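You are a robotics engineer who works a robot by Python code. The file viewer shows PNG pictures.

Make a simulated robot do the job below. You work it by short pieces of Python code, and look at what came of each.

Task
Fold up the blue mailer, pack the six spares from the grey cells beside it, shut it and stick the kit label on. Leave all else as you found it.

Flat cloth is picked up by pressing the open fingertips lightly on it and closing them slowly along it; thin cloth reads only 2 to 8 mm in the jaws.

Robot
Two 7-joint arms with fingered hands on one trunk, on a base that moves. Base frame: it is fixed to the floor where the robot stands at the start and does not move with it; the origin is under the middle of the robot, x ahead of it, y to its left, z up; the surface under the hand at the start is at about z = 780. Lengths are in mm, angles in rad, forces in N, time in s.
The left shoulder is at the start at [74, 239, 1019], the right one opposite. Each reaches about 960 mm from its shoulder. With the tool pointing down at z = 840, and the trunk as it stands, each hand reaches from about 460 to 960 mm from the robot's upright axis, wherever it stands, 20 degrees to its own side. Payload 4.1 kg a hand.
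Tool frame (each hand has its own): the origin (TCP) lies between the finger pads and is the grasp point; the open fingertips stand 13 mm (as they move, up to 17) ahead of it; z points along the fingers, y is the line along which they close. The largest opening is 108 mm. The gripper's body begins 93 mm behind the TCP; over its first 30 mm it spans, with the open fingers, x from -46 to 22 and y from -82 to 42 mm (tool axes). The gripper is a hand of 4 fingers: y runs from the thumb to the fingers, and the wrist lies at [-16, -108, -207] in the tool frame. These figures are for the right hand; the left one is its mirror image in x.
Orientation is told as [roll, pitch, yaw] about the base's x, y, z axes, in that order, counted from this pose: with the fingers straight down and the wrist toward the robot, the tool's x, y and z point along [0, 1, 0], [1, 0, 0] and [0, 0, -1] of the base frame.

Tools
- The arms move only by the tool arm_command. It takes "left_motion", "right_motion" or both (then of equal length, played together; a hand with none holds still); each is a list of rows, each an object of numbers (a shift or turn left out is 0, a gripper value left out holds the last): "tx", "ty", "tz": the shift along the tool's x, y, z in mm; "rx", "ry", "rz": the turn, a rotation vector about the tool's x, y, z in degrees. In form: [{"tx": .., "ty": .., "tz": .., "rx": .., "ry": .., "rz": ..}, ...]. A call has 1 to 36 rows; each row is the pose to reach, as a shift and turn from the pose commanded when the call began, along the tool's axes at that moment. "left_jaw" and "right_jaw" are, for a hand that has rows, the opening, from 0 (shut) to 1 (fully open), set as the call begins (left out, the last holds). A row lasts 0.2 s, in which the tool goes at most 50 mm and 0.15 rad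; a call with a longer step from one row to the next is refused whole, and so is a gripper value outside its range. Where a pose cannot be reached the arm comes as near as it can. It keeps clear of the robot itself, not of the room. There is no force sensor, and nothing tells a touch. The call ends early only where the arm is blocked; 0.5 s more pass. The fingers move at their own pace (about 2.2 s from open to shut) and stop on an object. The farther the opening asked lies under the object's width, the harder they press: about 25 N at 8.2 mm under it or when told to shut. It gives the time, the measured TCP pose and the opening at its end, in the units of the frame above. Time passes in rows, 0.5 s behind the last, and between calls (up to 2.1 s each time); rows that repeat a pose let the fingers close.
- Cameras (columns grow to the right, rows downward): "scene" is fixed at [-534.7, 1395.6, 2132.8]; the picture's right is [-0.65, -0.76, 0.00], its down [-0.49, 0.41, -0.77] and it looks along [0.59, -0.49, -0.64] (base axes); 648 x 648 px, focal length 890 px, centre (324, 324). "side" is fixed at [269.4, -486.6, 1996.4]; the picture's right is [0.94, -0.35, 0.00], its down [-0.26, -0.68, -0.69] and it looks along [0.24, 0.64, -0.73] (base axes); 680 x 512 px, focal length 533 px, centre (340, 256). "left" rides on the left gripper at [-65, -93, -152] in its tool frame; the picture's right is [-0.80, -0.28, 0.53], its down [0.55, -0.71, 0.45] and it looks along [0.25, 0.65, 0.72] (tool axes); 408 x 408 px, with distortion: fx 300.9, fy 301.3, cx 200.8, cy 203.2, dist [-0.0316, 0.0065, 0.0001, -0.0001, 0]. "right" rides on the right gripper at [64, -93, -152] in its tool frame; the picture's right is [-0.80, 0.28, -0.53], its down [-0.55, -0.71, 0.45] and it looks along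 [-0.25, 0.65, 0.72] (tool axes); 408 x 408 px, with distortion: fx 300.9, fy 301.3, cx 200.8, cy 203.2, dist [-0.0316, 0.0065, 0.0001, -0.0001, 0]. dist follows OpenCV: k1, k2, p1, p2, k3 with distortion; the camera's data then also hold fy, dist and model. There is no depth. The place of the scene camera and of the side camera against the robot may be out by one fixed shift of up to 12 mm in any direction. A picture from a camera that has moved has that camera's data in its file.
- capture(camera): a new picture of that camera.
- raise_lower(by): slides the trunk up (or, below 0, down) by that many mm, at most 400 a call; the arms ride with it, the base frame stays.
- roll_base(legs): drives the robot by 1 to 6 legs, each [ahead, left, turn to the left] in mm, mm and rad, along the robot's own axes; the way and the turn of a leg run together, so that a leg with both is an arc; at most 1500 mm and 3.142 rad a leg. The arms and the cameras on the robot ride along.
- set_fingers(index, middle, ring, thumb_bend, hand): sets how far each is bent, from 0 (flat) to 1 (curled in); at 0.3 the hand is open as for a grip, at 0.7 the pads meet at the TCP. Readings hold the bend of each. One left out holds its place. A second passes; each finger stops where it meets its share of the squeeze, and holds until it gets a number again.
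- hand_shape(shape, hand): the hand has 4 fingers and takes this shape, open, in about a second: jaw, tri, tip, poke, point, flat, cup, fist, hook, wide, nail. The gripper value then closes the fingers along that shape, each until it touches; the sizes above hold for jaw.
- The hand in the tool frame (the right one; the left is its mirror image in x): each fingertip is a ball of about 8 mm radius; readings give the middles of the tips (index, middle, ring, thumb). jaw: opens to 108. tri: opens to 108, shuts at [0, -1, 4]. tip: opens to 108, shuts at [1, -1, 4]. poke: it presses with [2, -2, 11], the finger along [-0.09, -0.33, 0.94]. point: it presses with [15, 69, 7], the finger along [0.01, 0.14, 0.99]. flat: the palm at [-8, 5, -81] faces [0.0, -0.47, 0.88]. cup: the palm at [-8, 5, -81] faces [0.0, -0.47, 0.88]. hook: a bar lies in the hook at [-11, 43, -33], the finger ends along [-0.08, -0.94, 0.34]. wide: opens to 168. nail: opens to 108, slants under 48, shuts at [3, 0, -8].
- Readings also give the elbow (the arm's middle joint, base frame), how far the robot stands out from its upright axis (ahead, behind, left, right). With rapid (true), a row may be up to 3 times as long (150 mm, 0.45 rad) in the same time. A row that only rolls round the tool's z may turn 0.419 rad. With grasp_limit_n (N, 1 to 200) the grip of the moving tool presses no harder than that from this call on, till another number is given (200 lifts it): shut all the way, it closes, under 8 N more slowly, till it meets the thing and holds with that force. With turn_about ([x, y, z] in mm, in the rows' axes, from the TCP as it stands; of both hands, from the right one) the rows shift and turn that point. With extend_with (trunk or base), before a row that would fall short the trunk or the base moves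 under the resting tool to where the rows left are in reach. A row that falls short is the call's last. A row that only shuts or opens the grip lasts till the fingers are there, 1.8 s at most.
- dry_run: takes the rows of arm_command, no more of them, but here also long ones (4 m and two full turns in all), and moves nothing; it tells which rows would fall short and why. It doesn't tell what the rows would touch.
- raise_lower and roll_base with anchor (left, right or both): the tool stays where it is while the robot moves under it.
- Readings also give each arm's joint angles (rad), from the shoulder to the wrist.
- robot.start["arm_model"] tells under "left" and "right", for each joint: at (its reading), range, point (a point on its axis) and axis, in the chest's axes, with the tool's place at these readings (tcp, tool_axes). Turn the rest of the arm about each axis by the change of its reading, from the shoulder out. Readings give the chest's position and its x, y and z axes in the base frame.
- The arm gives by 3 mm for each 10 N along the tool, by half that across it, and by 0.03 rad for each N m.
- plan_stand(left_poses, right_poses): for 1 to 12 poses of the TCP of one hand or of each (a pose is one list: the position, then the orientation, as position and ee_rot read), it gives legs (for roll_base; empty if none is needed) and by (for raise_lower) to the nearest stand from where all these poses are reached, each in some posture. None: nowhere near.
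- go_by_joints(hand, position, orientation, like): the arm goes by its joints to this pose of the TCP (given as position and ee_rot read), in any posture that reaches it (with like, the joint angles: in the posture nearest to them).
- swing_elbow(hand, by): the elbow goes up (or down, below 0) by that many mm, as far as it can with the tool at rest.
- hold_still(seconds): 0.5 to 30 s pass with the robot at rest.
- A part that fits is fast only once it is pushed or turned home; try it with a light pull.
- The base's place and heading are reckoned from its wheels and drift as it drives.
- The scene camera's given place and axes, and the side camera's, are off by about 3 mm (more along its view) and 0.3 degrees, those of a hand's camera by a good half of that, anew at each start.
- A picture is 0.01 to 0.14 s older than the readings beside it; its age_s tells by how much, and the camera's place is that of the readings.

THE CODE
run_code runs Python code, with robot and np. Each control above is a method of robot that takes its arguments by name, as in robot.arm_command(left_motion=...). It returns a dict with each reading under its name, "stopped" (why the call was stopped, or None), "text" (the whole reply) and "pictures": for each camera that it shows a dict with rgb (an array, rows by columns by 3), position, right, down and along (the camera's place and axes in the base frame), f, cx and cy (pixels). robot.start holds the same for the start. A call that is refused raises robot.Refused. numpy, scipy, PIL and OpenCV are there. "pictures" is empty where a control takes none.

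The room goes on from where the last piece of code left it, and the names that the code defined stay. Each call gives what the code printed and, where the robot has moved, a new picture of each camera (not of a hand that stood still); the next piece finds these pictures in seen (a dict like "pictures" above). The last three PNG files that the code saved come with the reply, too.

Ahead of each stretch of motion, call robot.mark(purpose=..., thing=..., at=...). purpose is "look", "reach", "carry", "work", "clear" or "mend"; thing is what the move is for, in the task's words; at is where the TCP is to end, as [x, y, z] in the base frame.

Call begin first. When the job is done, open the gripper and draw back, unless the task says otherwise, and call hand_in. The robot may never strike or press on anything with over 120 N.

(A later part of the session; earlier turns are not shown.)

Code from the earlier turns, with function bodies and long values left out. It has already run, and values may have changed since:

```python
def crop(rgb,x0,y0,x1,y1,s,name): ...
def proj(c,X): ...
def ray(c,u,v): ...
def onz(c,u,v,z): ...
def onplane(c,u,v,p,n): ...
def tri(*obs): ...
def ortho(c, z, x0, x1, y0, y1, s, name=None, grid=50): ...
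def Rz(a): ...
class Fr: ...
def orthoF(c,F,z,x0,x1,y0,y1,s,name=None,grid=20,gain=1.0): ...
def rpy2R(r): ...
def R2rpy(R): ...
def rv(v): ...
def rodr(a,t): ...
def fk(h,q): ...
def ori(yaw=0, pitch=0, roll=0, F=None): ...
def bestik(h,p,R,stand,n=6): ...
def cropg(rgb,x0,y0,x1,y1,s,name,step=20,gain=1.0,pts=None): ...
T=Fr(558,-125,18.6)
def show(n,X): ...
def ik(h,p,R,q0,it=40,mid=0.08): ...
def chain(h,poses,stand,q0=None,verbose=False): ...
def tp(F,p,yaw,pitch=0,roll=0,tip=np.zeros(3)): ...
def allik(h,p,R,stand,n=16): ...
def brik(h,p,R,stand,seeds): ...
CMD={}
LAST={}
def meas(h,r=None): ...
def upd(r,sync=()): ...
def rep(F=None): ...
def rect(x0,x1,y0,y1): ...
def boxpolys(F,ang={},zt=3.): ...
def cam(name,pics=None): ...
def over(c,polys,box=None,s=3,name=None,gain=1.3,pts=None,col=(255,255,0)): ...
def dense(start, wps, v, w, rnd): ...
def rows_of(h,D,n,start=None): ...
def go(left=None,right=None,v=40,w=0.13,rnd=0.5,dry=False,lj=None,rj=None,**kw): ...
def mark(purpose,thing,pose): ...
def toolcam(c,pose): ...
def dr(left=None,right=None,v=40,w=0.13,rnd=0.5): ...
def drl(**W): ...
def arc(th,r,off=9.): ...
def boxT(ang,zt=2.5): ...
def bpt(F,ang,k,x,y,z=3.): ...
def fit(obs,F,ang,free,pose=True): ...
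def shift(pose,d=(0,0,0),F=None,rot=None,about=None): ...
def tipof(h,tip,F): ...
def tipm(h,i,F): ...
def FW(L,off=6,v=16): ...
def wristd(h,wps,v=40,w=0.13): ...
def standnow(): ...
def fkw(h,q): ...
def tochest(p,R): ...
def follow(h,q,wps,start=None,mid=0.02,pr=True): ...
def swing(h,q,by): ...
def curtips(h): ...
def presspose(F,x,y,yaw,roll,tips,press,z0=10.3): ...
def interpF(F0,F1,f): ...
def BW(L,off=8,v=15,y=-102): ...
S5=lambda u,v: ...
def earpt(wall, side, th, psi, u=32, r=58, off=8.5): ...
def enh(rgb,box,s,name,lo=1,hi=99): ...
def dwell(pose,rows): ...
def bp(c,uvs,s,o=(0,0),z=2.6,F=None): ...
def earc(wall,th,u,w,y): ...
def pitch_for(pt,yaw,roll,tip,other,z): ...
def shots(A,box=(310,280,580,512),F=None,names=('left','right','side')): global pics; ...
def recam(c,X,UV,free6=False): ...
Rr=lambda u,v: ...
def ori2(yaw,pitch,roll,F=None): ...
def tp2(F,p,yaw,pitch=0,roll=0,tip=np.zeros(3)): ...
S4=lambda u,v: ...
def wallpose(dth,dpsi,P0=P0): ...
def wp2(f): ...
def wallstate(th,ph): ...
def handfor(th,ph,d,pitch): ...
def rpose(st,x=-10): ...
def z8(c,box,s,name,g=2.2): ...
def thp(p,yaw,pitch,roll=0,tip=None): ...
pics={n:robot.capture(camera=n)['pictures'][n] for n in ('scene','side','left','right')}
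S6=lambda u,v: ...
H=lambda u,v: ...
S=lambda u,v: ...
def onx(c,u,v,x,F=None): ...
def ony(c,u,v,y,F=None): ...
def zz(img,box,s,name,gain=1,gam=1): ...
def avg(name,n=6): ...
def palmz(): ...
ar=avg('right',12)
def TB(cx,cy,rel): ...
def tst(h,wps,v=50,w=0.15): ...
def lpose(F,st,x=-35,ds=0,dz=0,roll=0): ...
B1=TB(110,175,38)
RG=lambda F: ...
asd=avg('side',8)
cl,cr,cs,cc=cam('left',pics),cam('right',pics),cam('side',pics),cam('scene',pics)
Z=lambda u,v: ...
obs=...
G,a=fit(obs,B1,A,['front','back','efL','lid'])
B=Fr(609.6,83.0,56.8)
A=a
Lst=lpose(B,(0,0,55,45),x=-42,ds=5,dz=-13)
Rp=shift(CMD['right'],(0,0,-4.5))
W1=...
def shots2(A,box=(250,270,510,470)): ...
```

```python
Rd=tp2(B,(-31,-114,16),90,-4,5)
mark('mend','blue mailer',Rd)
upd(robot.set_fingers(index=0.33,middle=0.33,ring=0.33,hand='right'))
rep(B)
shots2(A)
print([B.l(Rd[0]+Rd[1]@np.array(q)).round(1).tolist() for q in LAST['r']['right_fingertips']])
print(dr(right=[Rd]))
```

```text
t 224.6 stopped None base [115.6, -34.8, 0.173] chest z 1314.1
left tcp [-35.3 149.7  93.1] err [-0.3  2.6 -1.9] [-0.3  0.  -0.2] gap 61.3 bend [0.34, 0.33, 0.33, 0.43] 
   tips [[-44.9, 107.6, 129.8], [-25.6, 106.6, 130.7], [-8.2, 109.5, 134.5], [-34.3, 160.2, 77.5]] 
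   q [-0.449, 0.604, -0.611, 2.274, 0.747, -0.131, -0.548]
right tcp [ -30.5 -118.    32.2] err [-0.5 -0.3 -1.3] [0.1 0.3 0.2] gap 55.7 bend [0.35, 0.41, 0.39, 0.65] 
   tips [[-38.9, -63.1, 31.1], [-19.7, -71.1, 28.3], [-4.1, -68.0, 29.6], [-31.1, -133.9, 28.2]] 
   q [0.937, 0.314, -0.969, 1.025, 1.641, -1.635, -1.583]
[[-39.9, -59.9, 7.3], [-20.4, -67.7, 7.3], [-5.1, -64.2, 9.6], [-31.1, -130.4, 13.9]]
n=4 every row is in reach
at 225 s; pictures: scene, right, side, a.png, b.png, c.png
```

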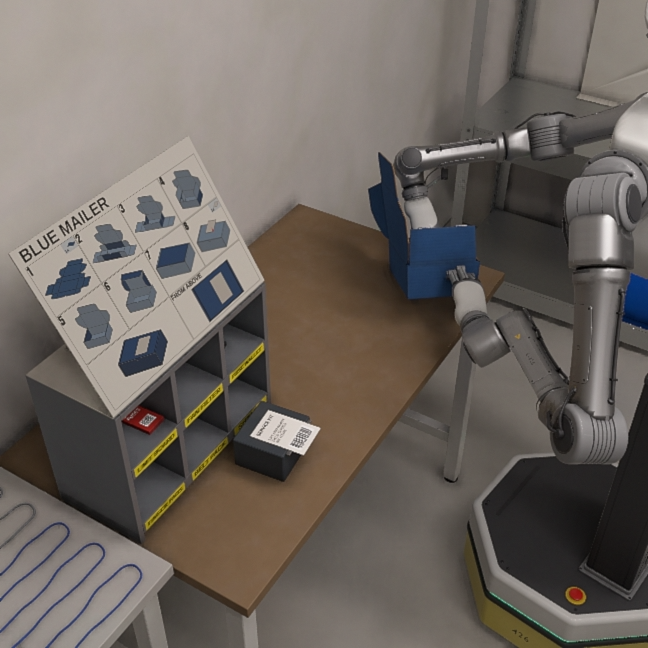

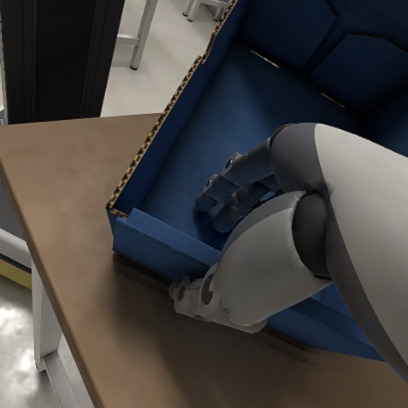

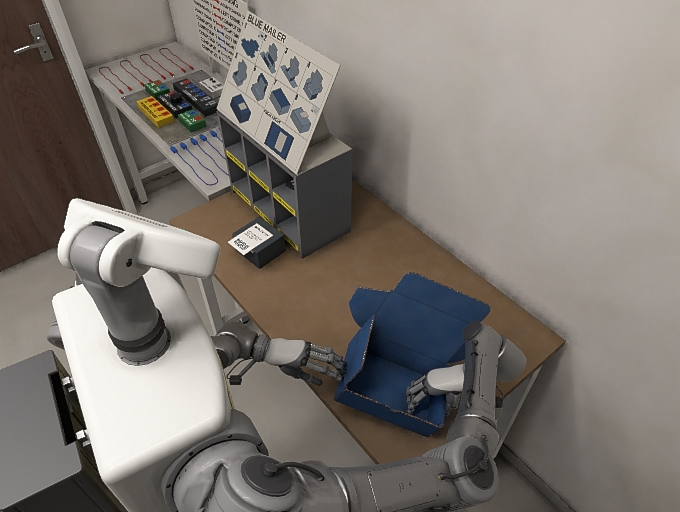

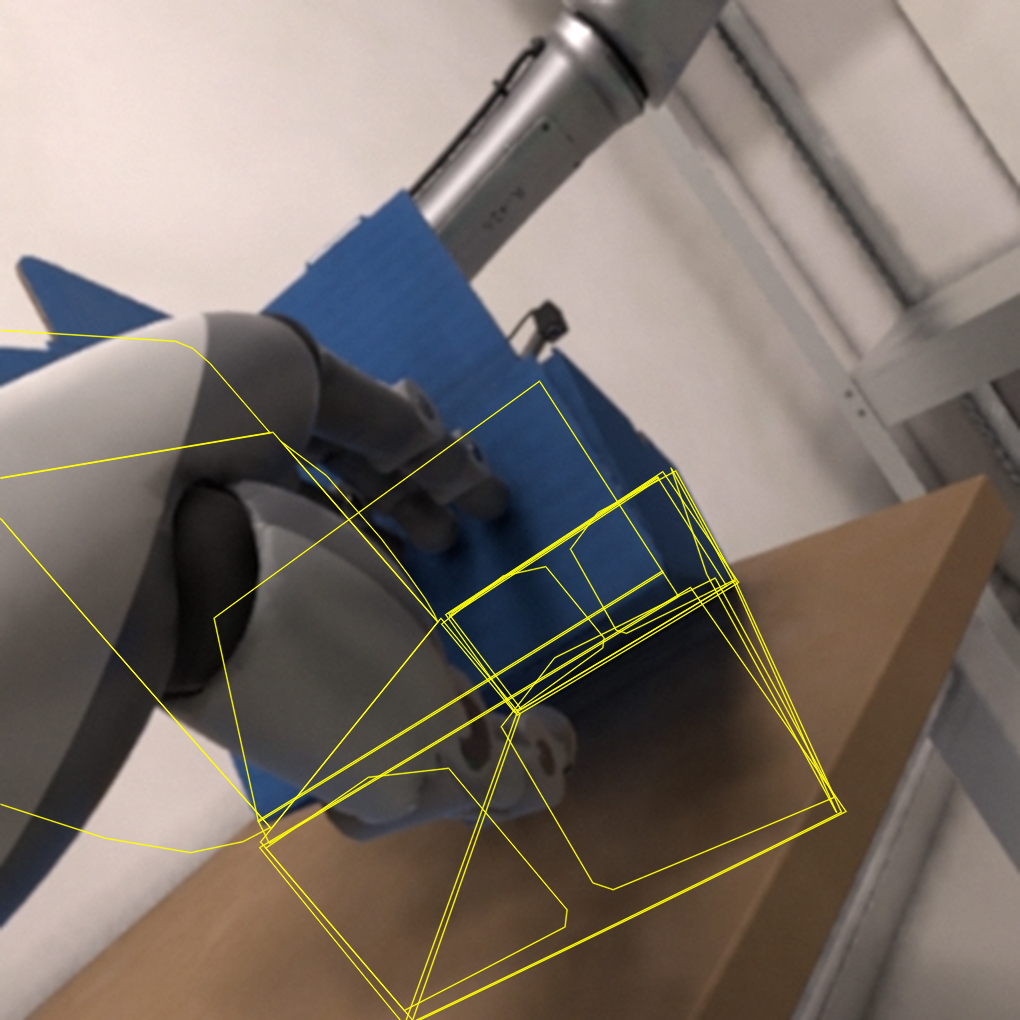

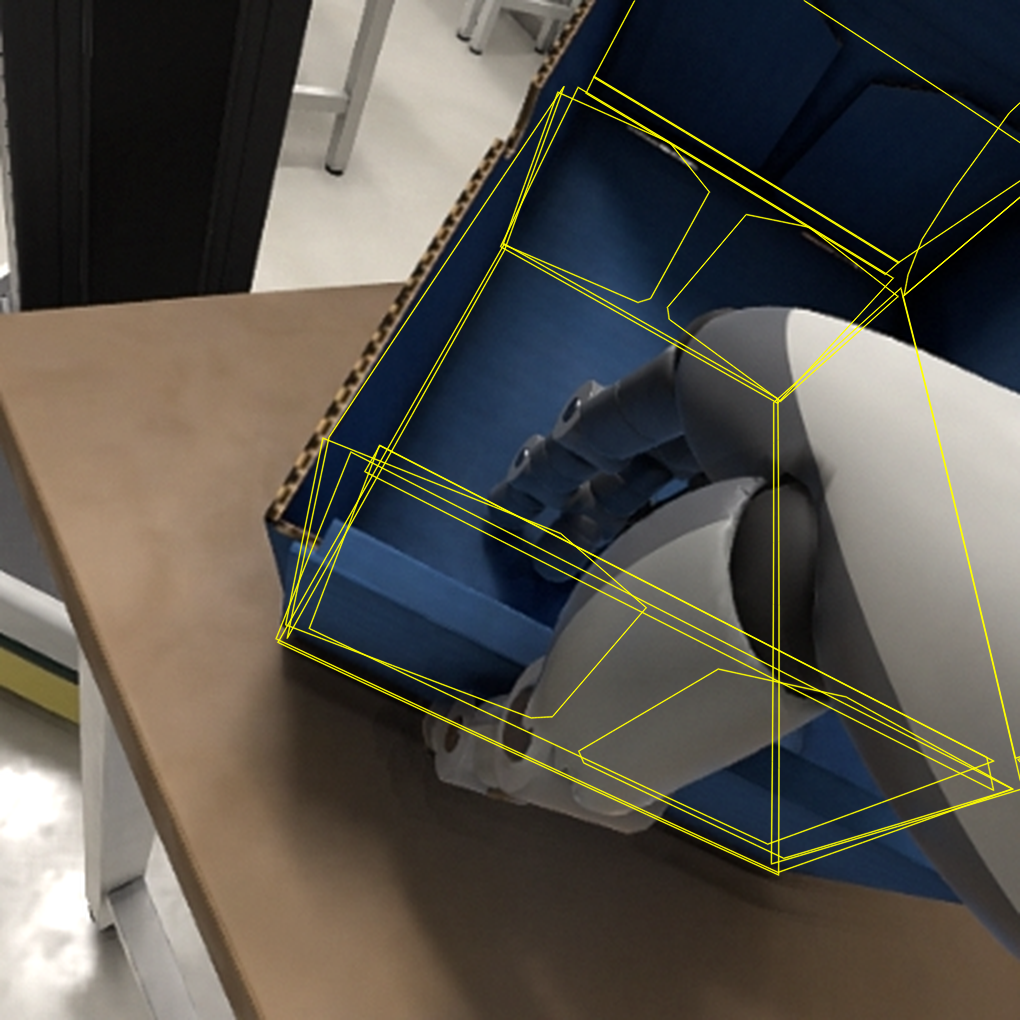

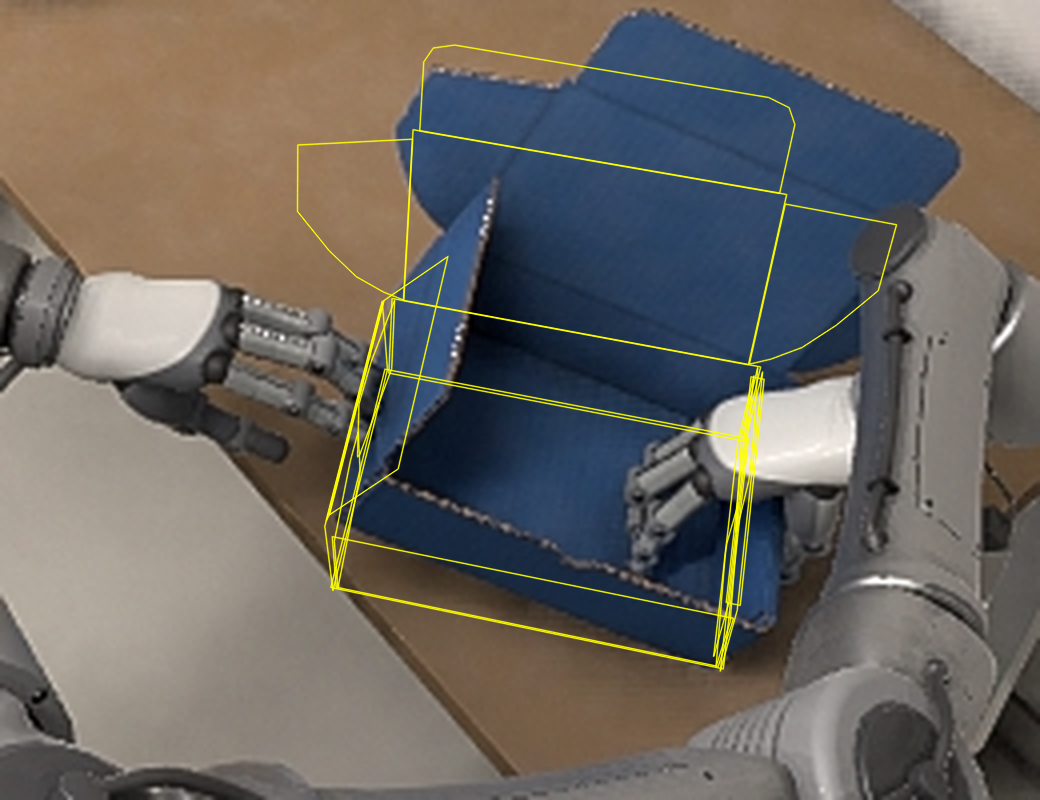

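```python
Rd=tp2(B,(-31,-113,14.5),90,-4,5)
mark('mend','blue mailer',Rd)
r=go(right=[(Rd[0],Rd[1],2.5)],w=0.03)
rep(B)
A.update(outL=87,spL=17,inL=18)
shots2(A)
```

```text
t 227.3 stopped None base [115.5, -34.8, 0.173] chest z 1312.9
left tcp [-36.3 154.9  93.4] err [-1.3  7.9 -1.6] [-0.6  0.  -0.5] gap 57.5 bend [0.34, 0.36, 0.33, 0.43] 
   tips [[-45.3, 113.6, 126.4], [-26.6, 113.4, 128.9], [-9.3, 114.8, 135.0], [-35.2, 165.4, 77.7]] 
   q [-0.443, 0.623, -0.62, 2.269, 0.759, -0.108, -0.55]
right tcp [ -29.2 -112.2   28.7] err [ 1.8  0.8 14.2] [ 3.  -0.2 -0.1] gap 57.1 bend [0.34, 0.34, 0.33, 0.42] 
   tips [[-37.5, -55.8, 23.1], [-18.8, -54.9, 25.9], [-4.5, -53.0, 27.8], [-29.3, -128.5, 25.8]] 
   q [0.887, 0.365, -0.977, 1.183, 1.567, -1.548, -1.559]
at 229 s; pictures: scene, right, left, side, a.png, b.png, c.png
```

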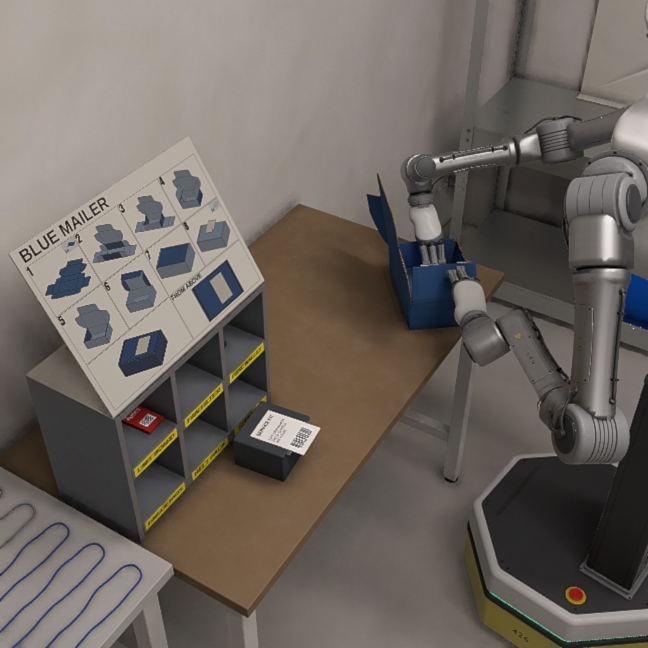

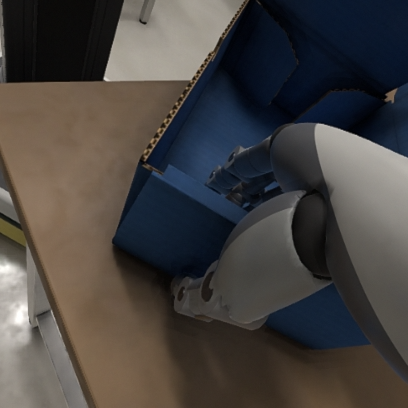

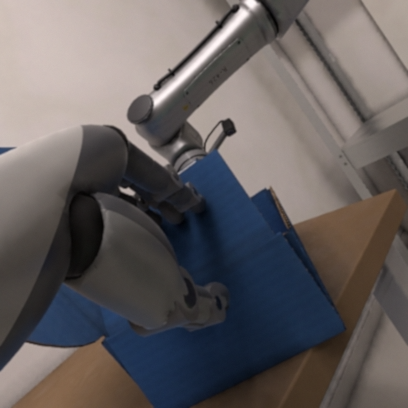

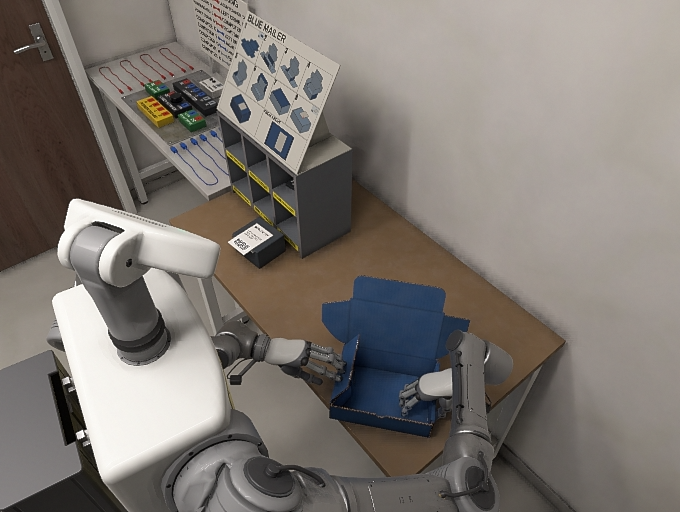

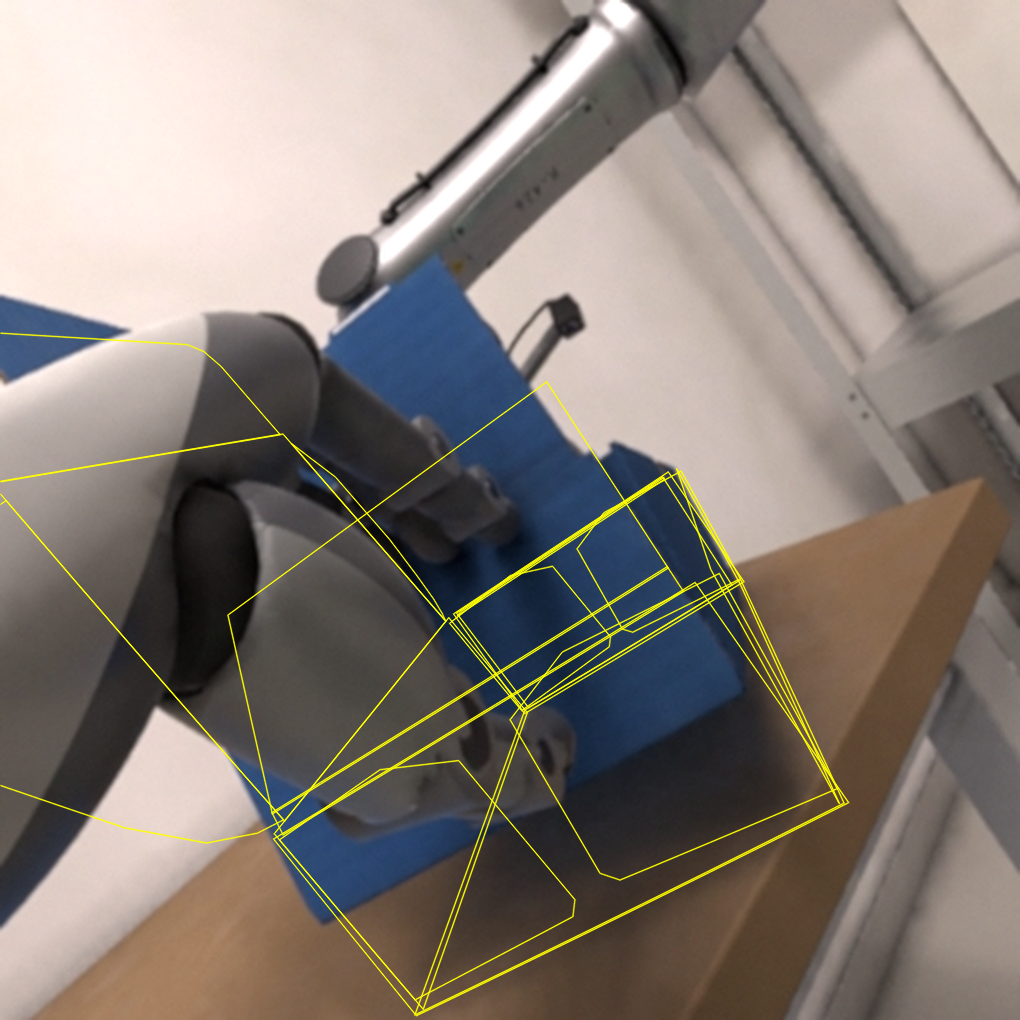

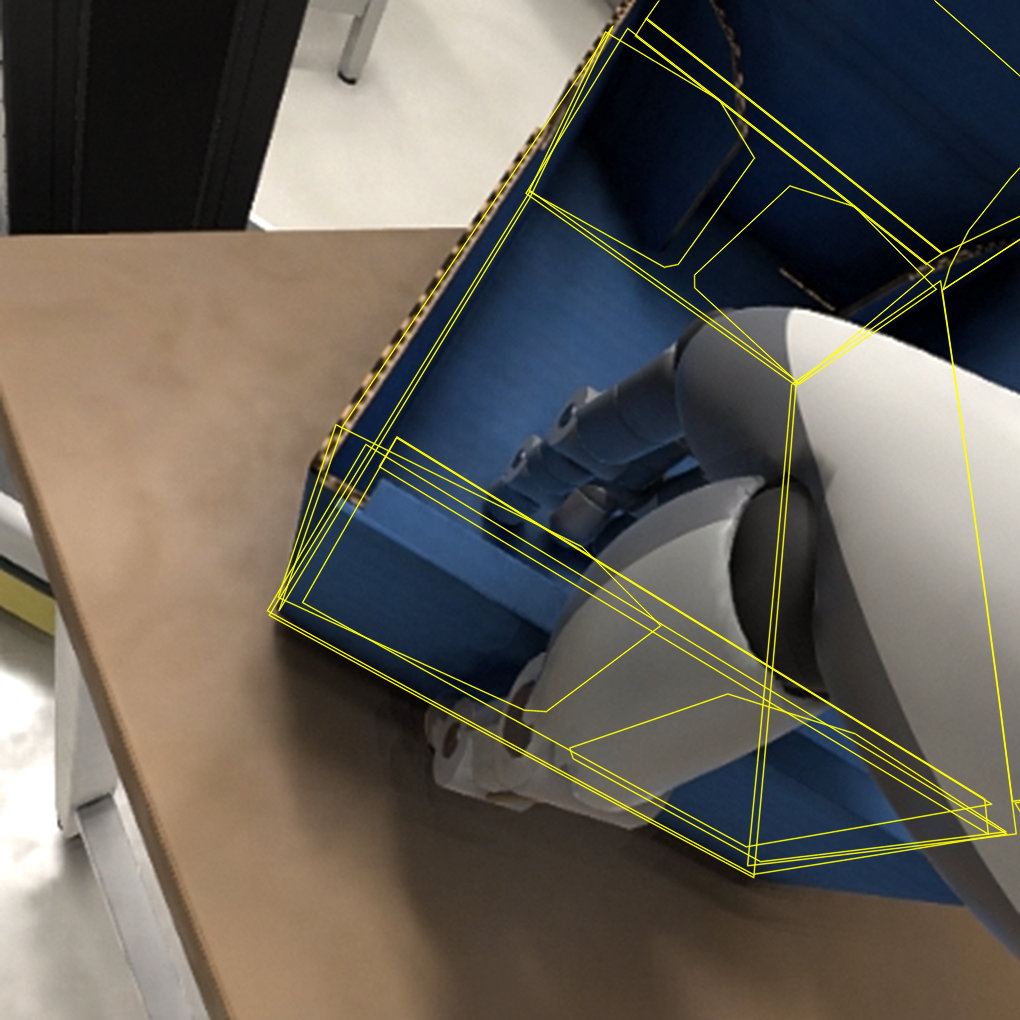

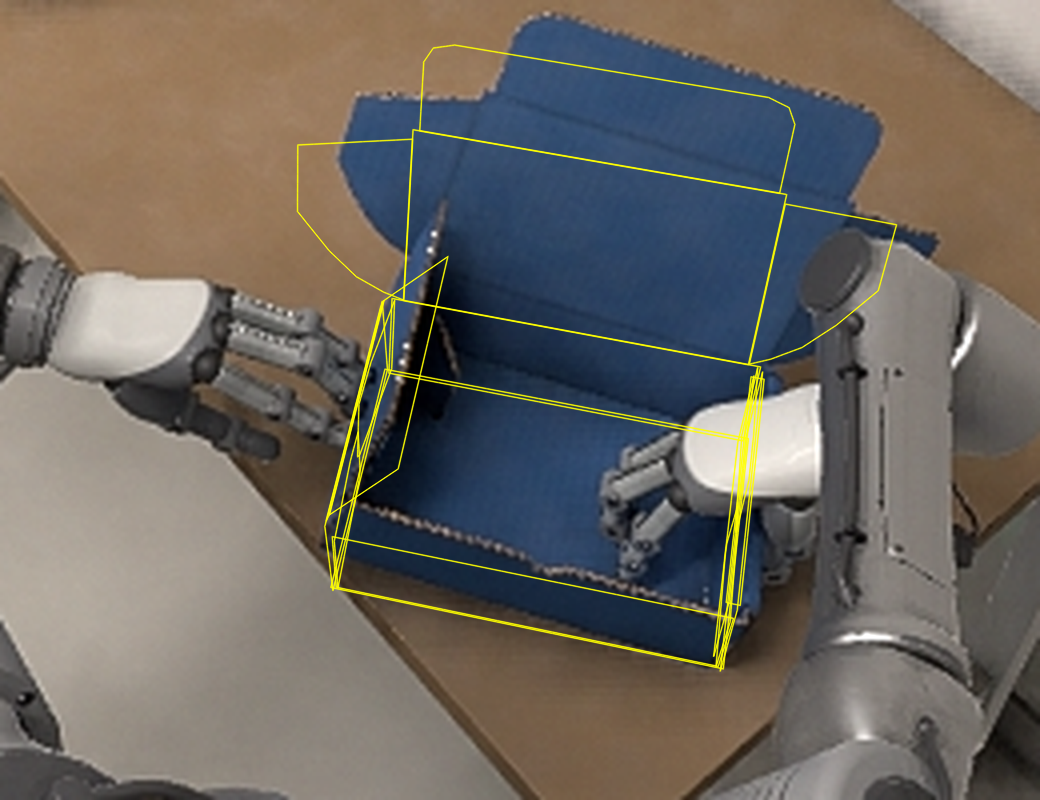

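```python
print(LAST['r']['text'])
shots2(A)
```

```text
clock: 227.3
left_position: [460.1, 137.5, 873.4]
left_ee_rot: [-0.001, -0.796, -0.588]
left_finger_gap: 57.5
left_shape: fingers
left_bend: [0.34, 0.36, 0.33, 0.43]
left_fingertips: [[-8.7, 52.6, 6.5], [10.0, 54.4, 4.8], [27.3, 57.6, -0.6], [1.0, -18.5, 3.5]]
left_joint angles: [-0.443, 0.623, -0.62, 2.269, 0.759, -0.108, -0.55]
left_elbow: [-29.8, 384.4, 1016.2]
right_position: [687.5, -2.9, 808.7]
right_ee_rot: [0.083, 0.017, 2.567]
right_finger_gap: 57.1
right_shape: fingers
right_bend: [0.34, 0.34, 0.33, 0.42]
right_fingertips: [[7.6, 56.5, 5.3], [-10.8, 57.3, 0.9], [-24.9, 59.1, -2.2], [-0.1, -16.2, 3.2]]
right_joint angles: [0.887, 0.365, -0.977, 1.183, 1.567, -1.548, -1.559]
right_elbow: [560.2, -269.2, 1101.4]
right joints allow a turn about the tool's z of: [2.967, -1.92]
trunk travel left (down, up): [-821.0, 119.0]
robot x, y, heading: [115.5, -34.8, 0.173]
stands out: [728.0, 289.0, 521.0, 385.0]
chest position: [117.1, -34.7, 1312.9]
chest axes: [[0.9855, 0.1699, 0.0009], [-0.1699, 0.9855, -0.0013], [-0.0011, 0.0011, 1.0]]
at 230 s; pictures: a.png, b.png, c.png
```

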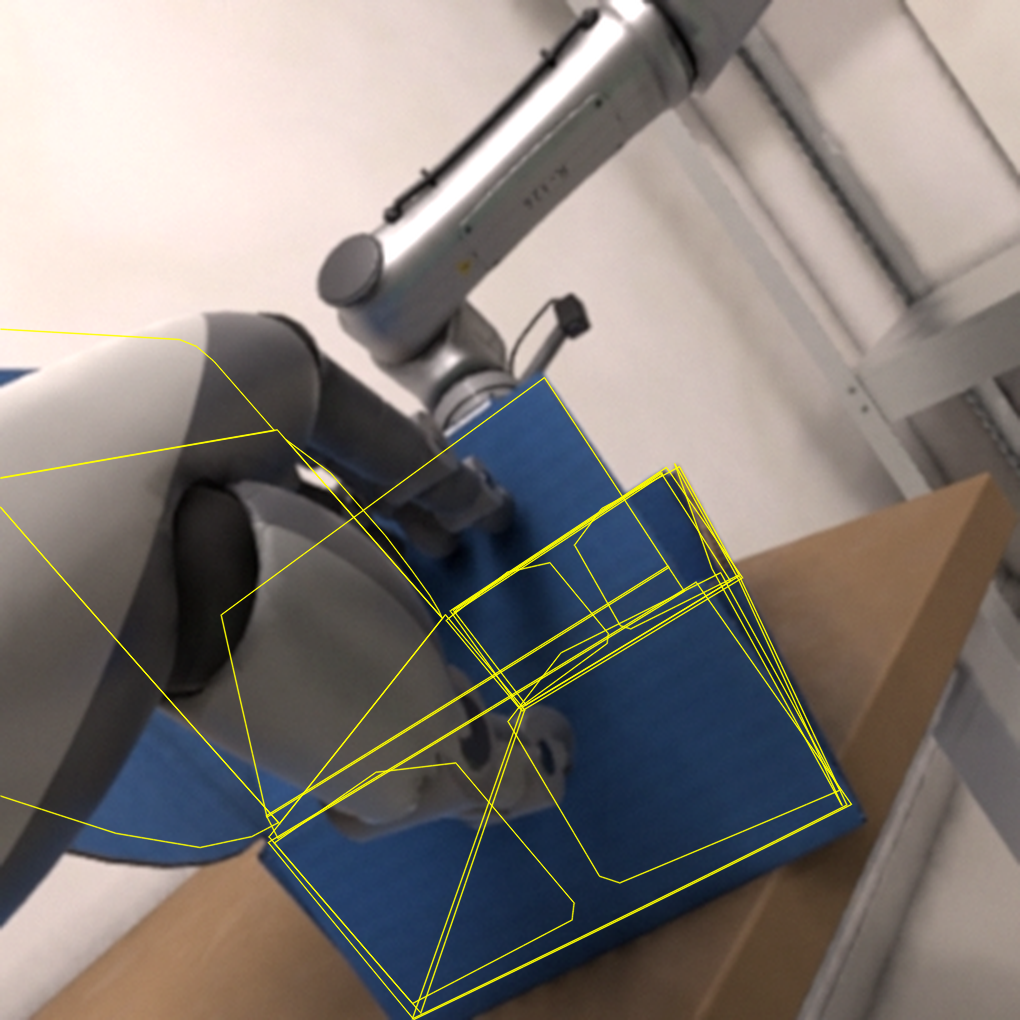

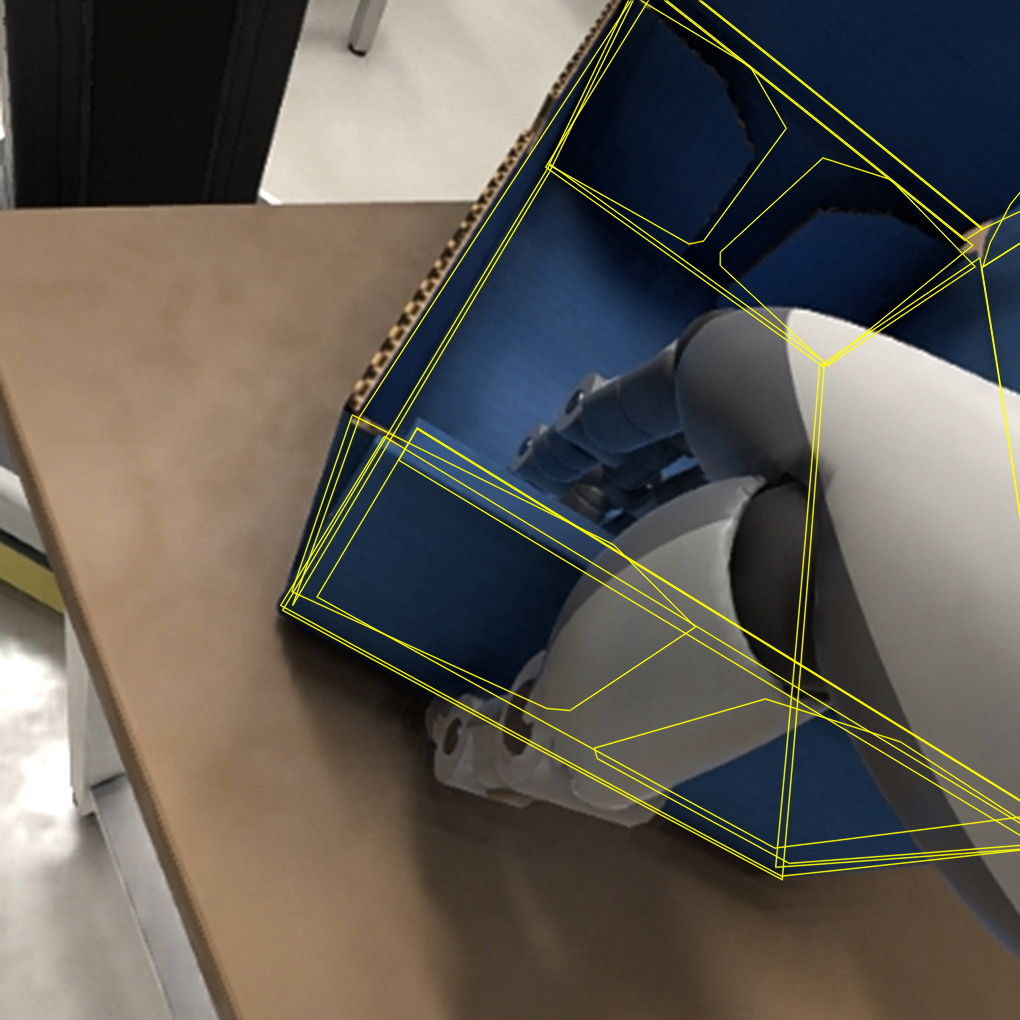

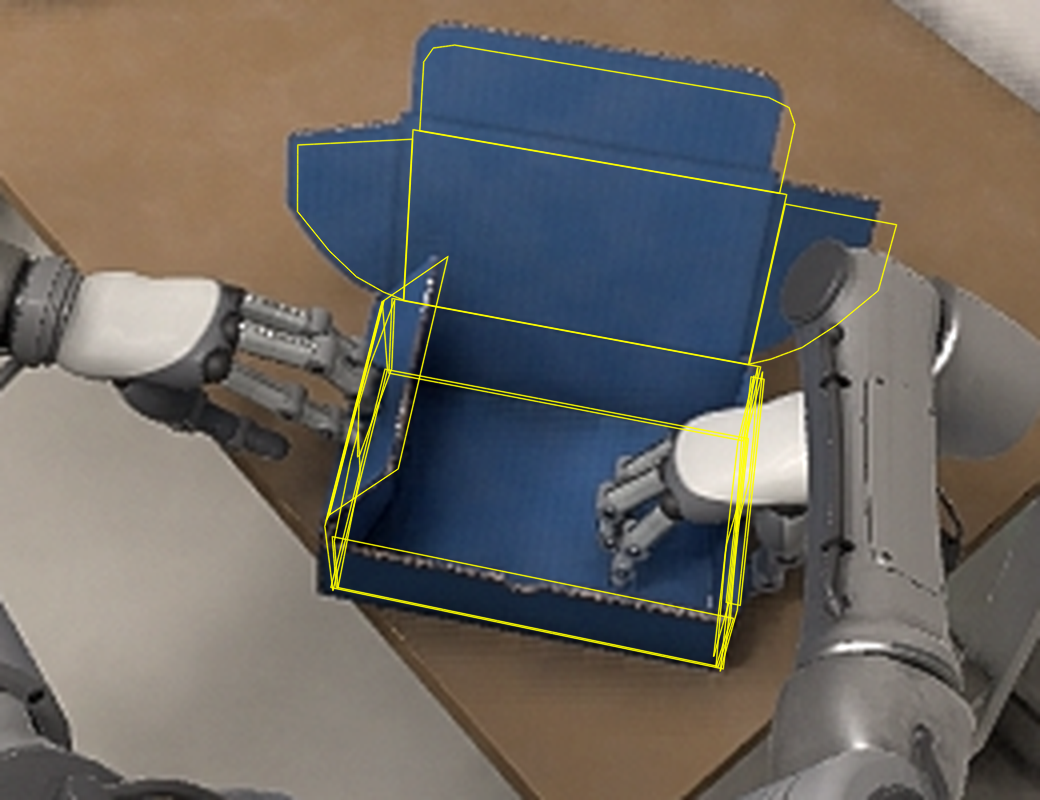

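```python
r=upd(robot.capture(camera='right')); rep(B)
ar=avg('right',10); cr=cam('right',pics); cs=cam('side',pics); cl=cam('left',pics)
zz(ar,(205,0,408,150),5.3,'a.png',3.0,0.7)
zz(avg('side',8),(310,320,400,430),9,'b.png',2.2,0.75)
zz(avg('scene',6),(385,230,505,340),8,'c.png',1.6,0.8)
```

```text
Traceback (most recent call last):
  File "code151", line 2, in <module>
    r=upd(robot.capture(camera='right')); rep(B)
                                          ~~~^^^
  File "code13", line 13, in rep
    r=LAST['r']; print('t',r['clock'],'stopped',r['stopped'],'base',r['robot x, y, heading'],'chest z',r['chest position'][2])
                           ~^^^^^^^^^
KeyError: 'clock'
at 230 s; pictures: none, as the robot has not moved
```

```python
upd(robot.hold_still(seconds=0.5)); rep(B)
shots2(A)
ar=avg('right',10); cr=cam('right',pics); cs=cam('side',pics); cl=cam('left',pics)
zz(ar,(205,0,408,150),5.3,'a.png',3.0,0.7)
zz(avg('side',8),(310,320,400,430),9,'b.png',2.2,0.75)
zz(avg('scene',6),(385,230,505,340),8,'c.png',1.6,0.8)
```

```text
t 230.3 stopped None base [115.5, -34.8, 0.173] chest z 1314.5
left tcp [-35.8 149.1  95.4] err [-0.8  2.1  0.4] [-0.2 -0.1  0.2] gap 57.6 bend [0.34, 0.34, 0.33, 0.43] 
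   tips [[-43.9, 107.9, 129.7], [-25.1, 106.2, 132.1], [-8.5, 109.1, 136.8], [-34.8, 159.7, 79.8]] 
   q [-0.454, 0.59, -0.602, 2.278, 0.737, -0.145, -0.546]
right tcp [ -31.2 -112.5   17.3] err [-0.2  0.5  2.8] [ 0.9 -0.1 -0.2] gap 56.6 bend [0.34, 0.34, 0.33, 0.42] 
   tips [[-40.0, -55.8, 11.0], [-20.0, -54.6, 12.9], [-6.3, -53.4, 14.2], [-31.4, -126.5, 15.0]] 
   q [0.873, 0.368, -1.002, 1.215, 1.525, -1.52, -1.529]
at 230 s; pictures: scene, right, side, a.png, b.png, c.png
```

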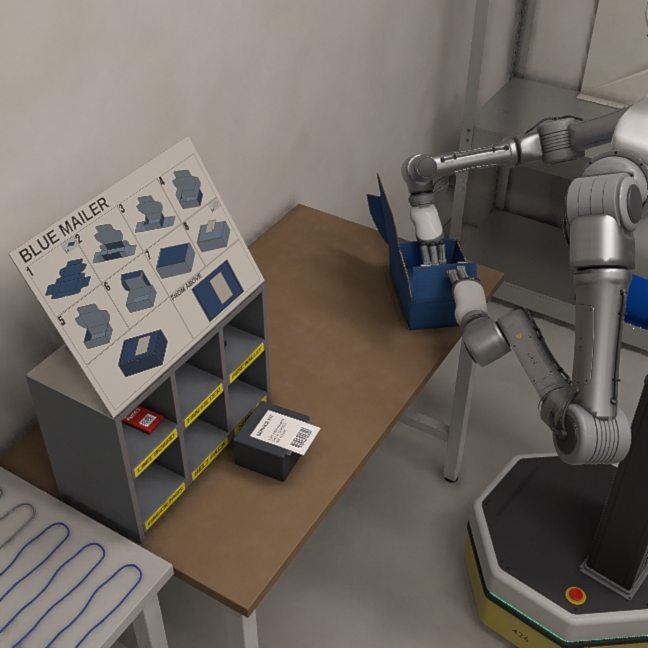

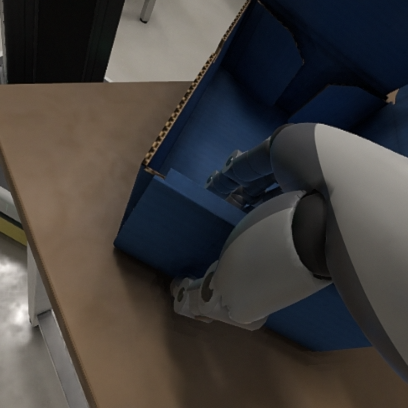

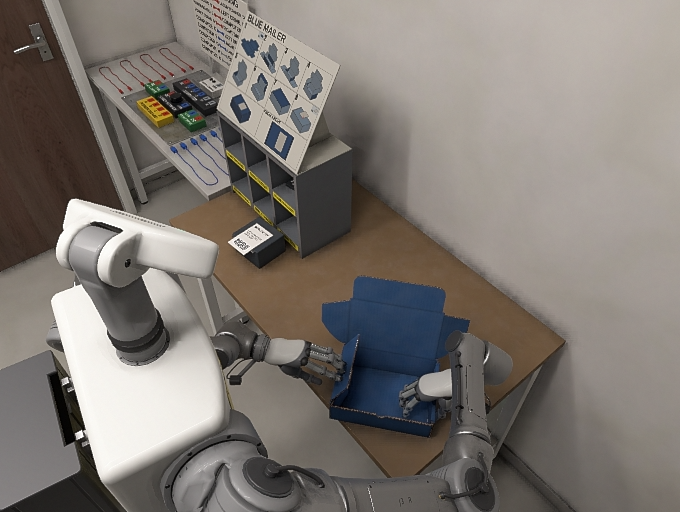

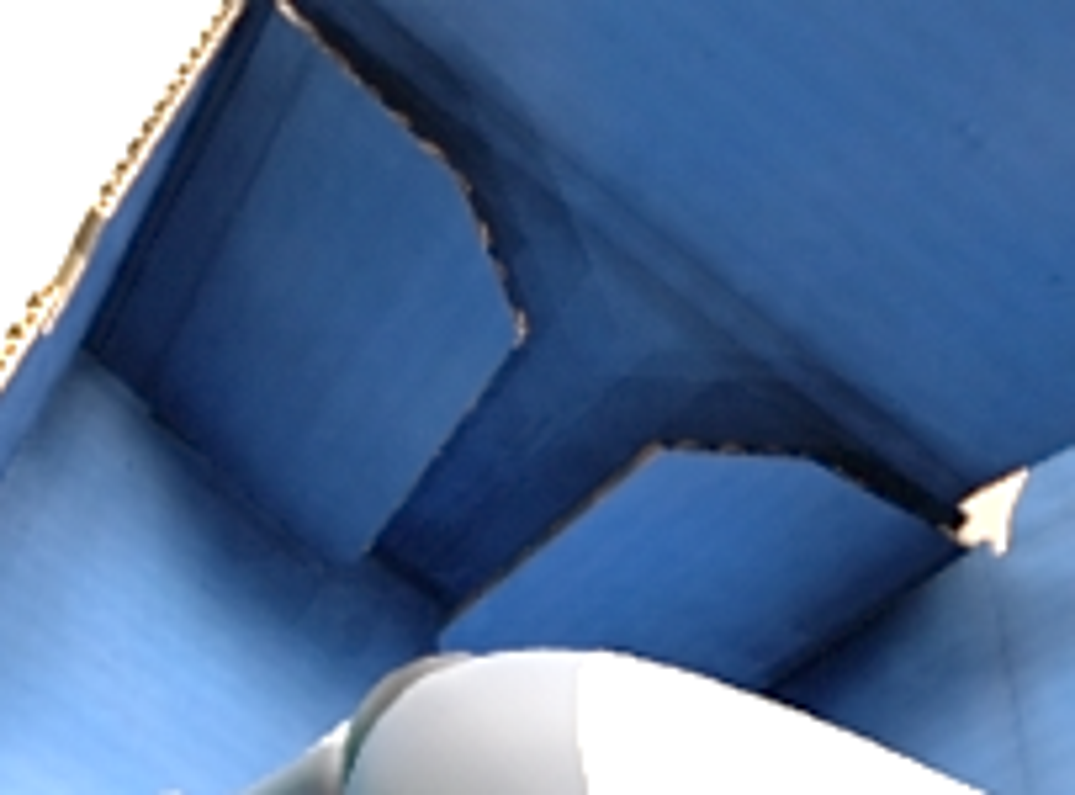

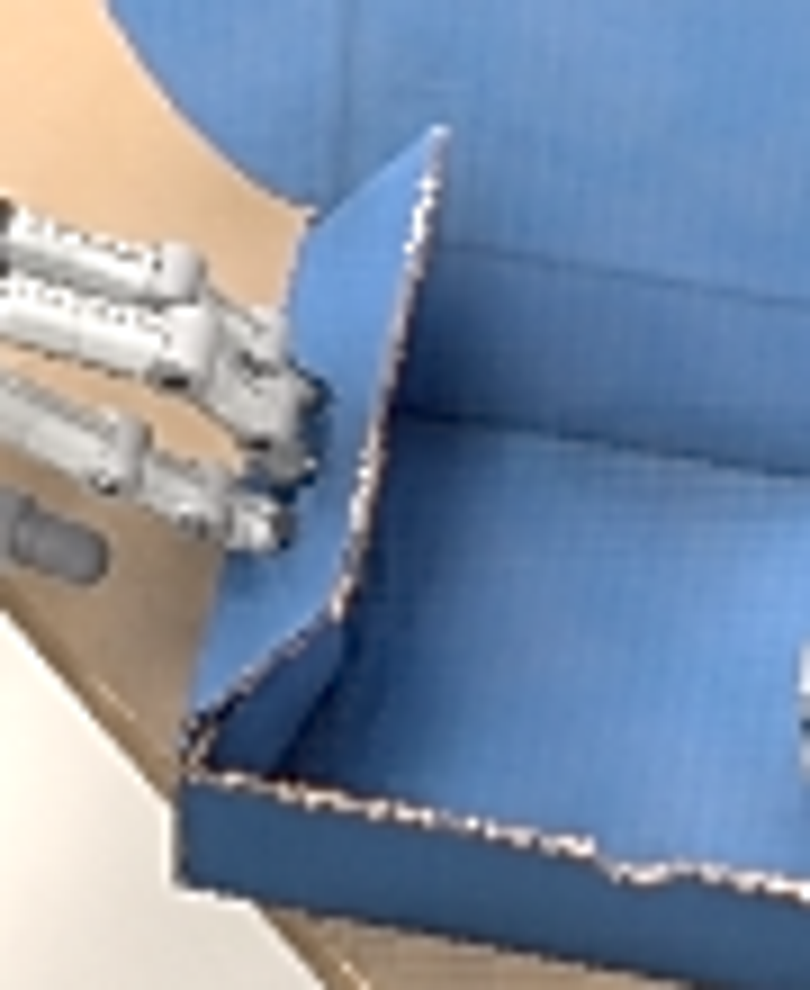

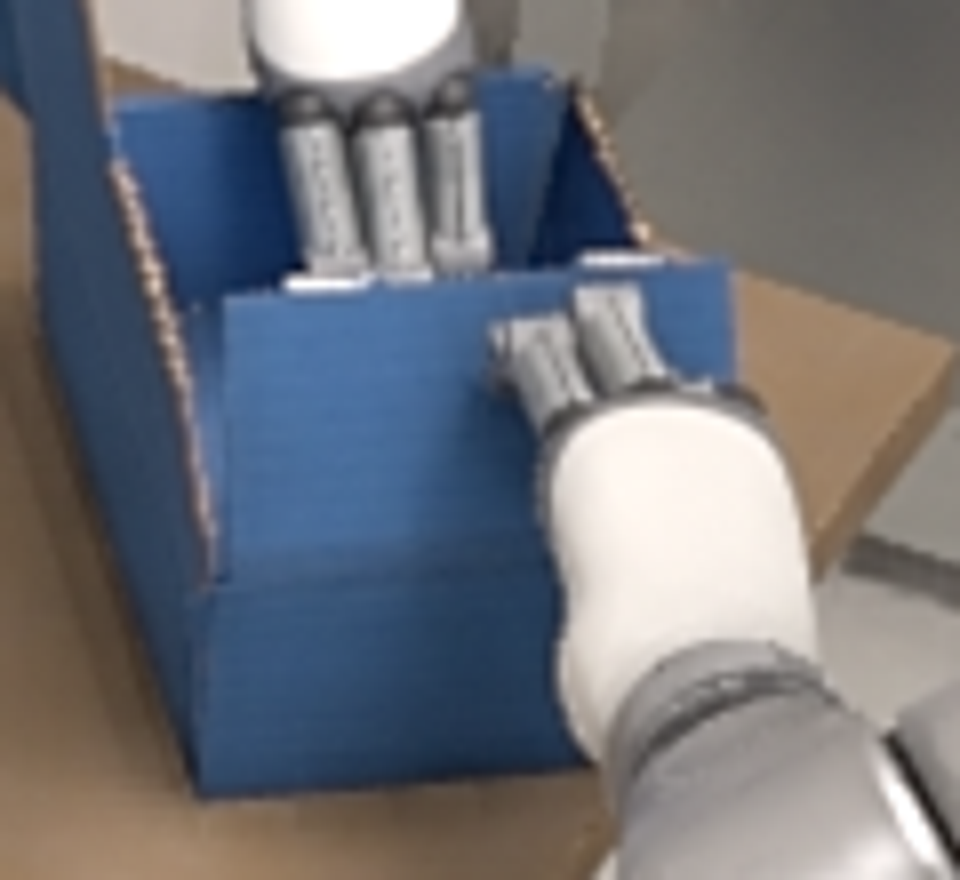

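```python
Y=lambda u,v: np.array([205+u/5.3,v/5.3]); Z=lambda u,v: np.array([310+u/9,320+v/9])
obs=[(cr,'efL',(-143,191.5,1.5),Y(523,333)),(cr,'efL',(-154.5,167,1.5),Y(455,172)),(cr,'efL',(-87,191.5,1.5),Y(368,552)),(cr,'efL',(-82.5,117,3),Y(85,350)),
     (cr,'ebL',(143,191.5,1.5),Y(655,448)),(cr,'ebL',(154.5,167,1.5),Y(805,457)),(cr,'ebL',(87,191.5,1.5),Y(440,630)),(cr,'ebL',(154.5,117,1.5),Y(962,535)),
     (cs,'front',(-157,116.5,1.3),Z(192,772)),(cs,'floor',(-80,121,0),Z(178,882)),(cs,'inL',(73.5,281,1.3),Z(440,128)),(cs,'inL',(-73.5,281,1.3),Z(338,612)),
     (cs,'outL',(-80,198,1.3),Z(190,735)),(cs,'outL',(80,198,1.3),Z(310,212)),
     (cr,'floor',(-80,-121.5,0),H(281,612)),(cr,'floor',(80,-121.5,0),H(778,878)),(cr,'front',(-157,-116.5,1.3),H(350,408))]
G,a=fit(obs,B,A,['front','back','efL','ebL','outL','inL'])
print(B.l(G.o))
over(cr,boxpolys(G,a),None,2.5,'a.png')
zz(avg('side',8),(385,370,465,445),12,'b.png',1.8,0.8)
over(cs,boxpolys(G,a),(250,270,510,470),4,'c.png')
```

```text
Fr(607.1,83.8,57.21,780.0) {'front': 83.7, 'efL': 115.1, 'efR': 92.0, 'back': 87.2, 'flR': -16.8, 'lid': -1.7, 'ebR': 88.1, 'flL': 0.0, 'ebL': 114.5, 'tuck': 0.0, 'outR': 90.0, 'spR': 90.0, 'inR': 90.0, 'outL': 88.7, 'spL': 17.0, 'inL': 13.7} res [1.0, -2.9, 1.3, -1.9, -3.2, 2.9, -1.8, -1.4, 0.5, -0.5, -0.3, -1.5, -1.3, 3.3, 0.9, 1.7, 0.6, -0.3, 1.9, 0.0, 1.4, -1.2, 0.1, -2.0, -1.1, 0.5, -0.1, 3.1, -0.3, 0.2, 0.6, 0.2, 1.5, -1.8]
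[-0.71685424  2.52414541  0.        ]
at 230 s; pictures: a.png, b.png, c.png
```

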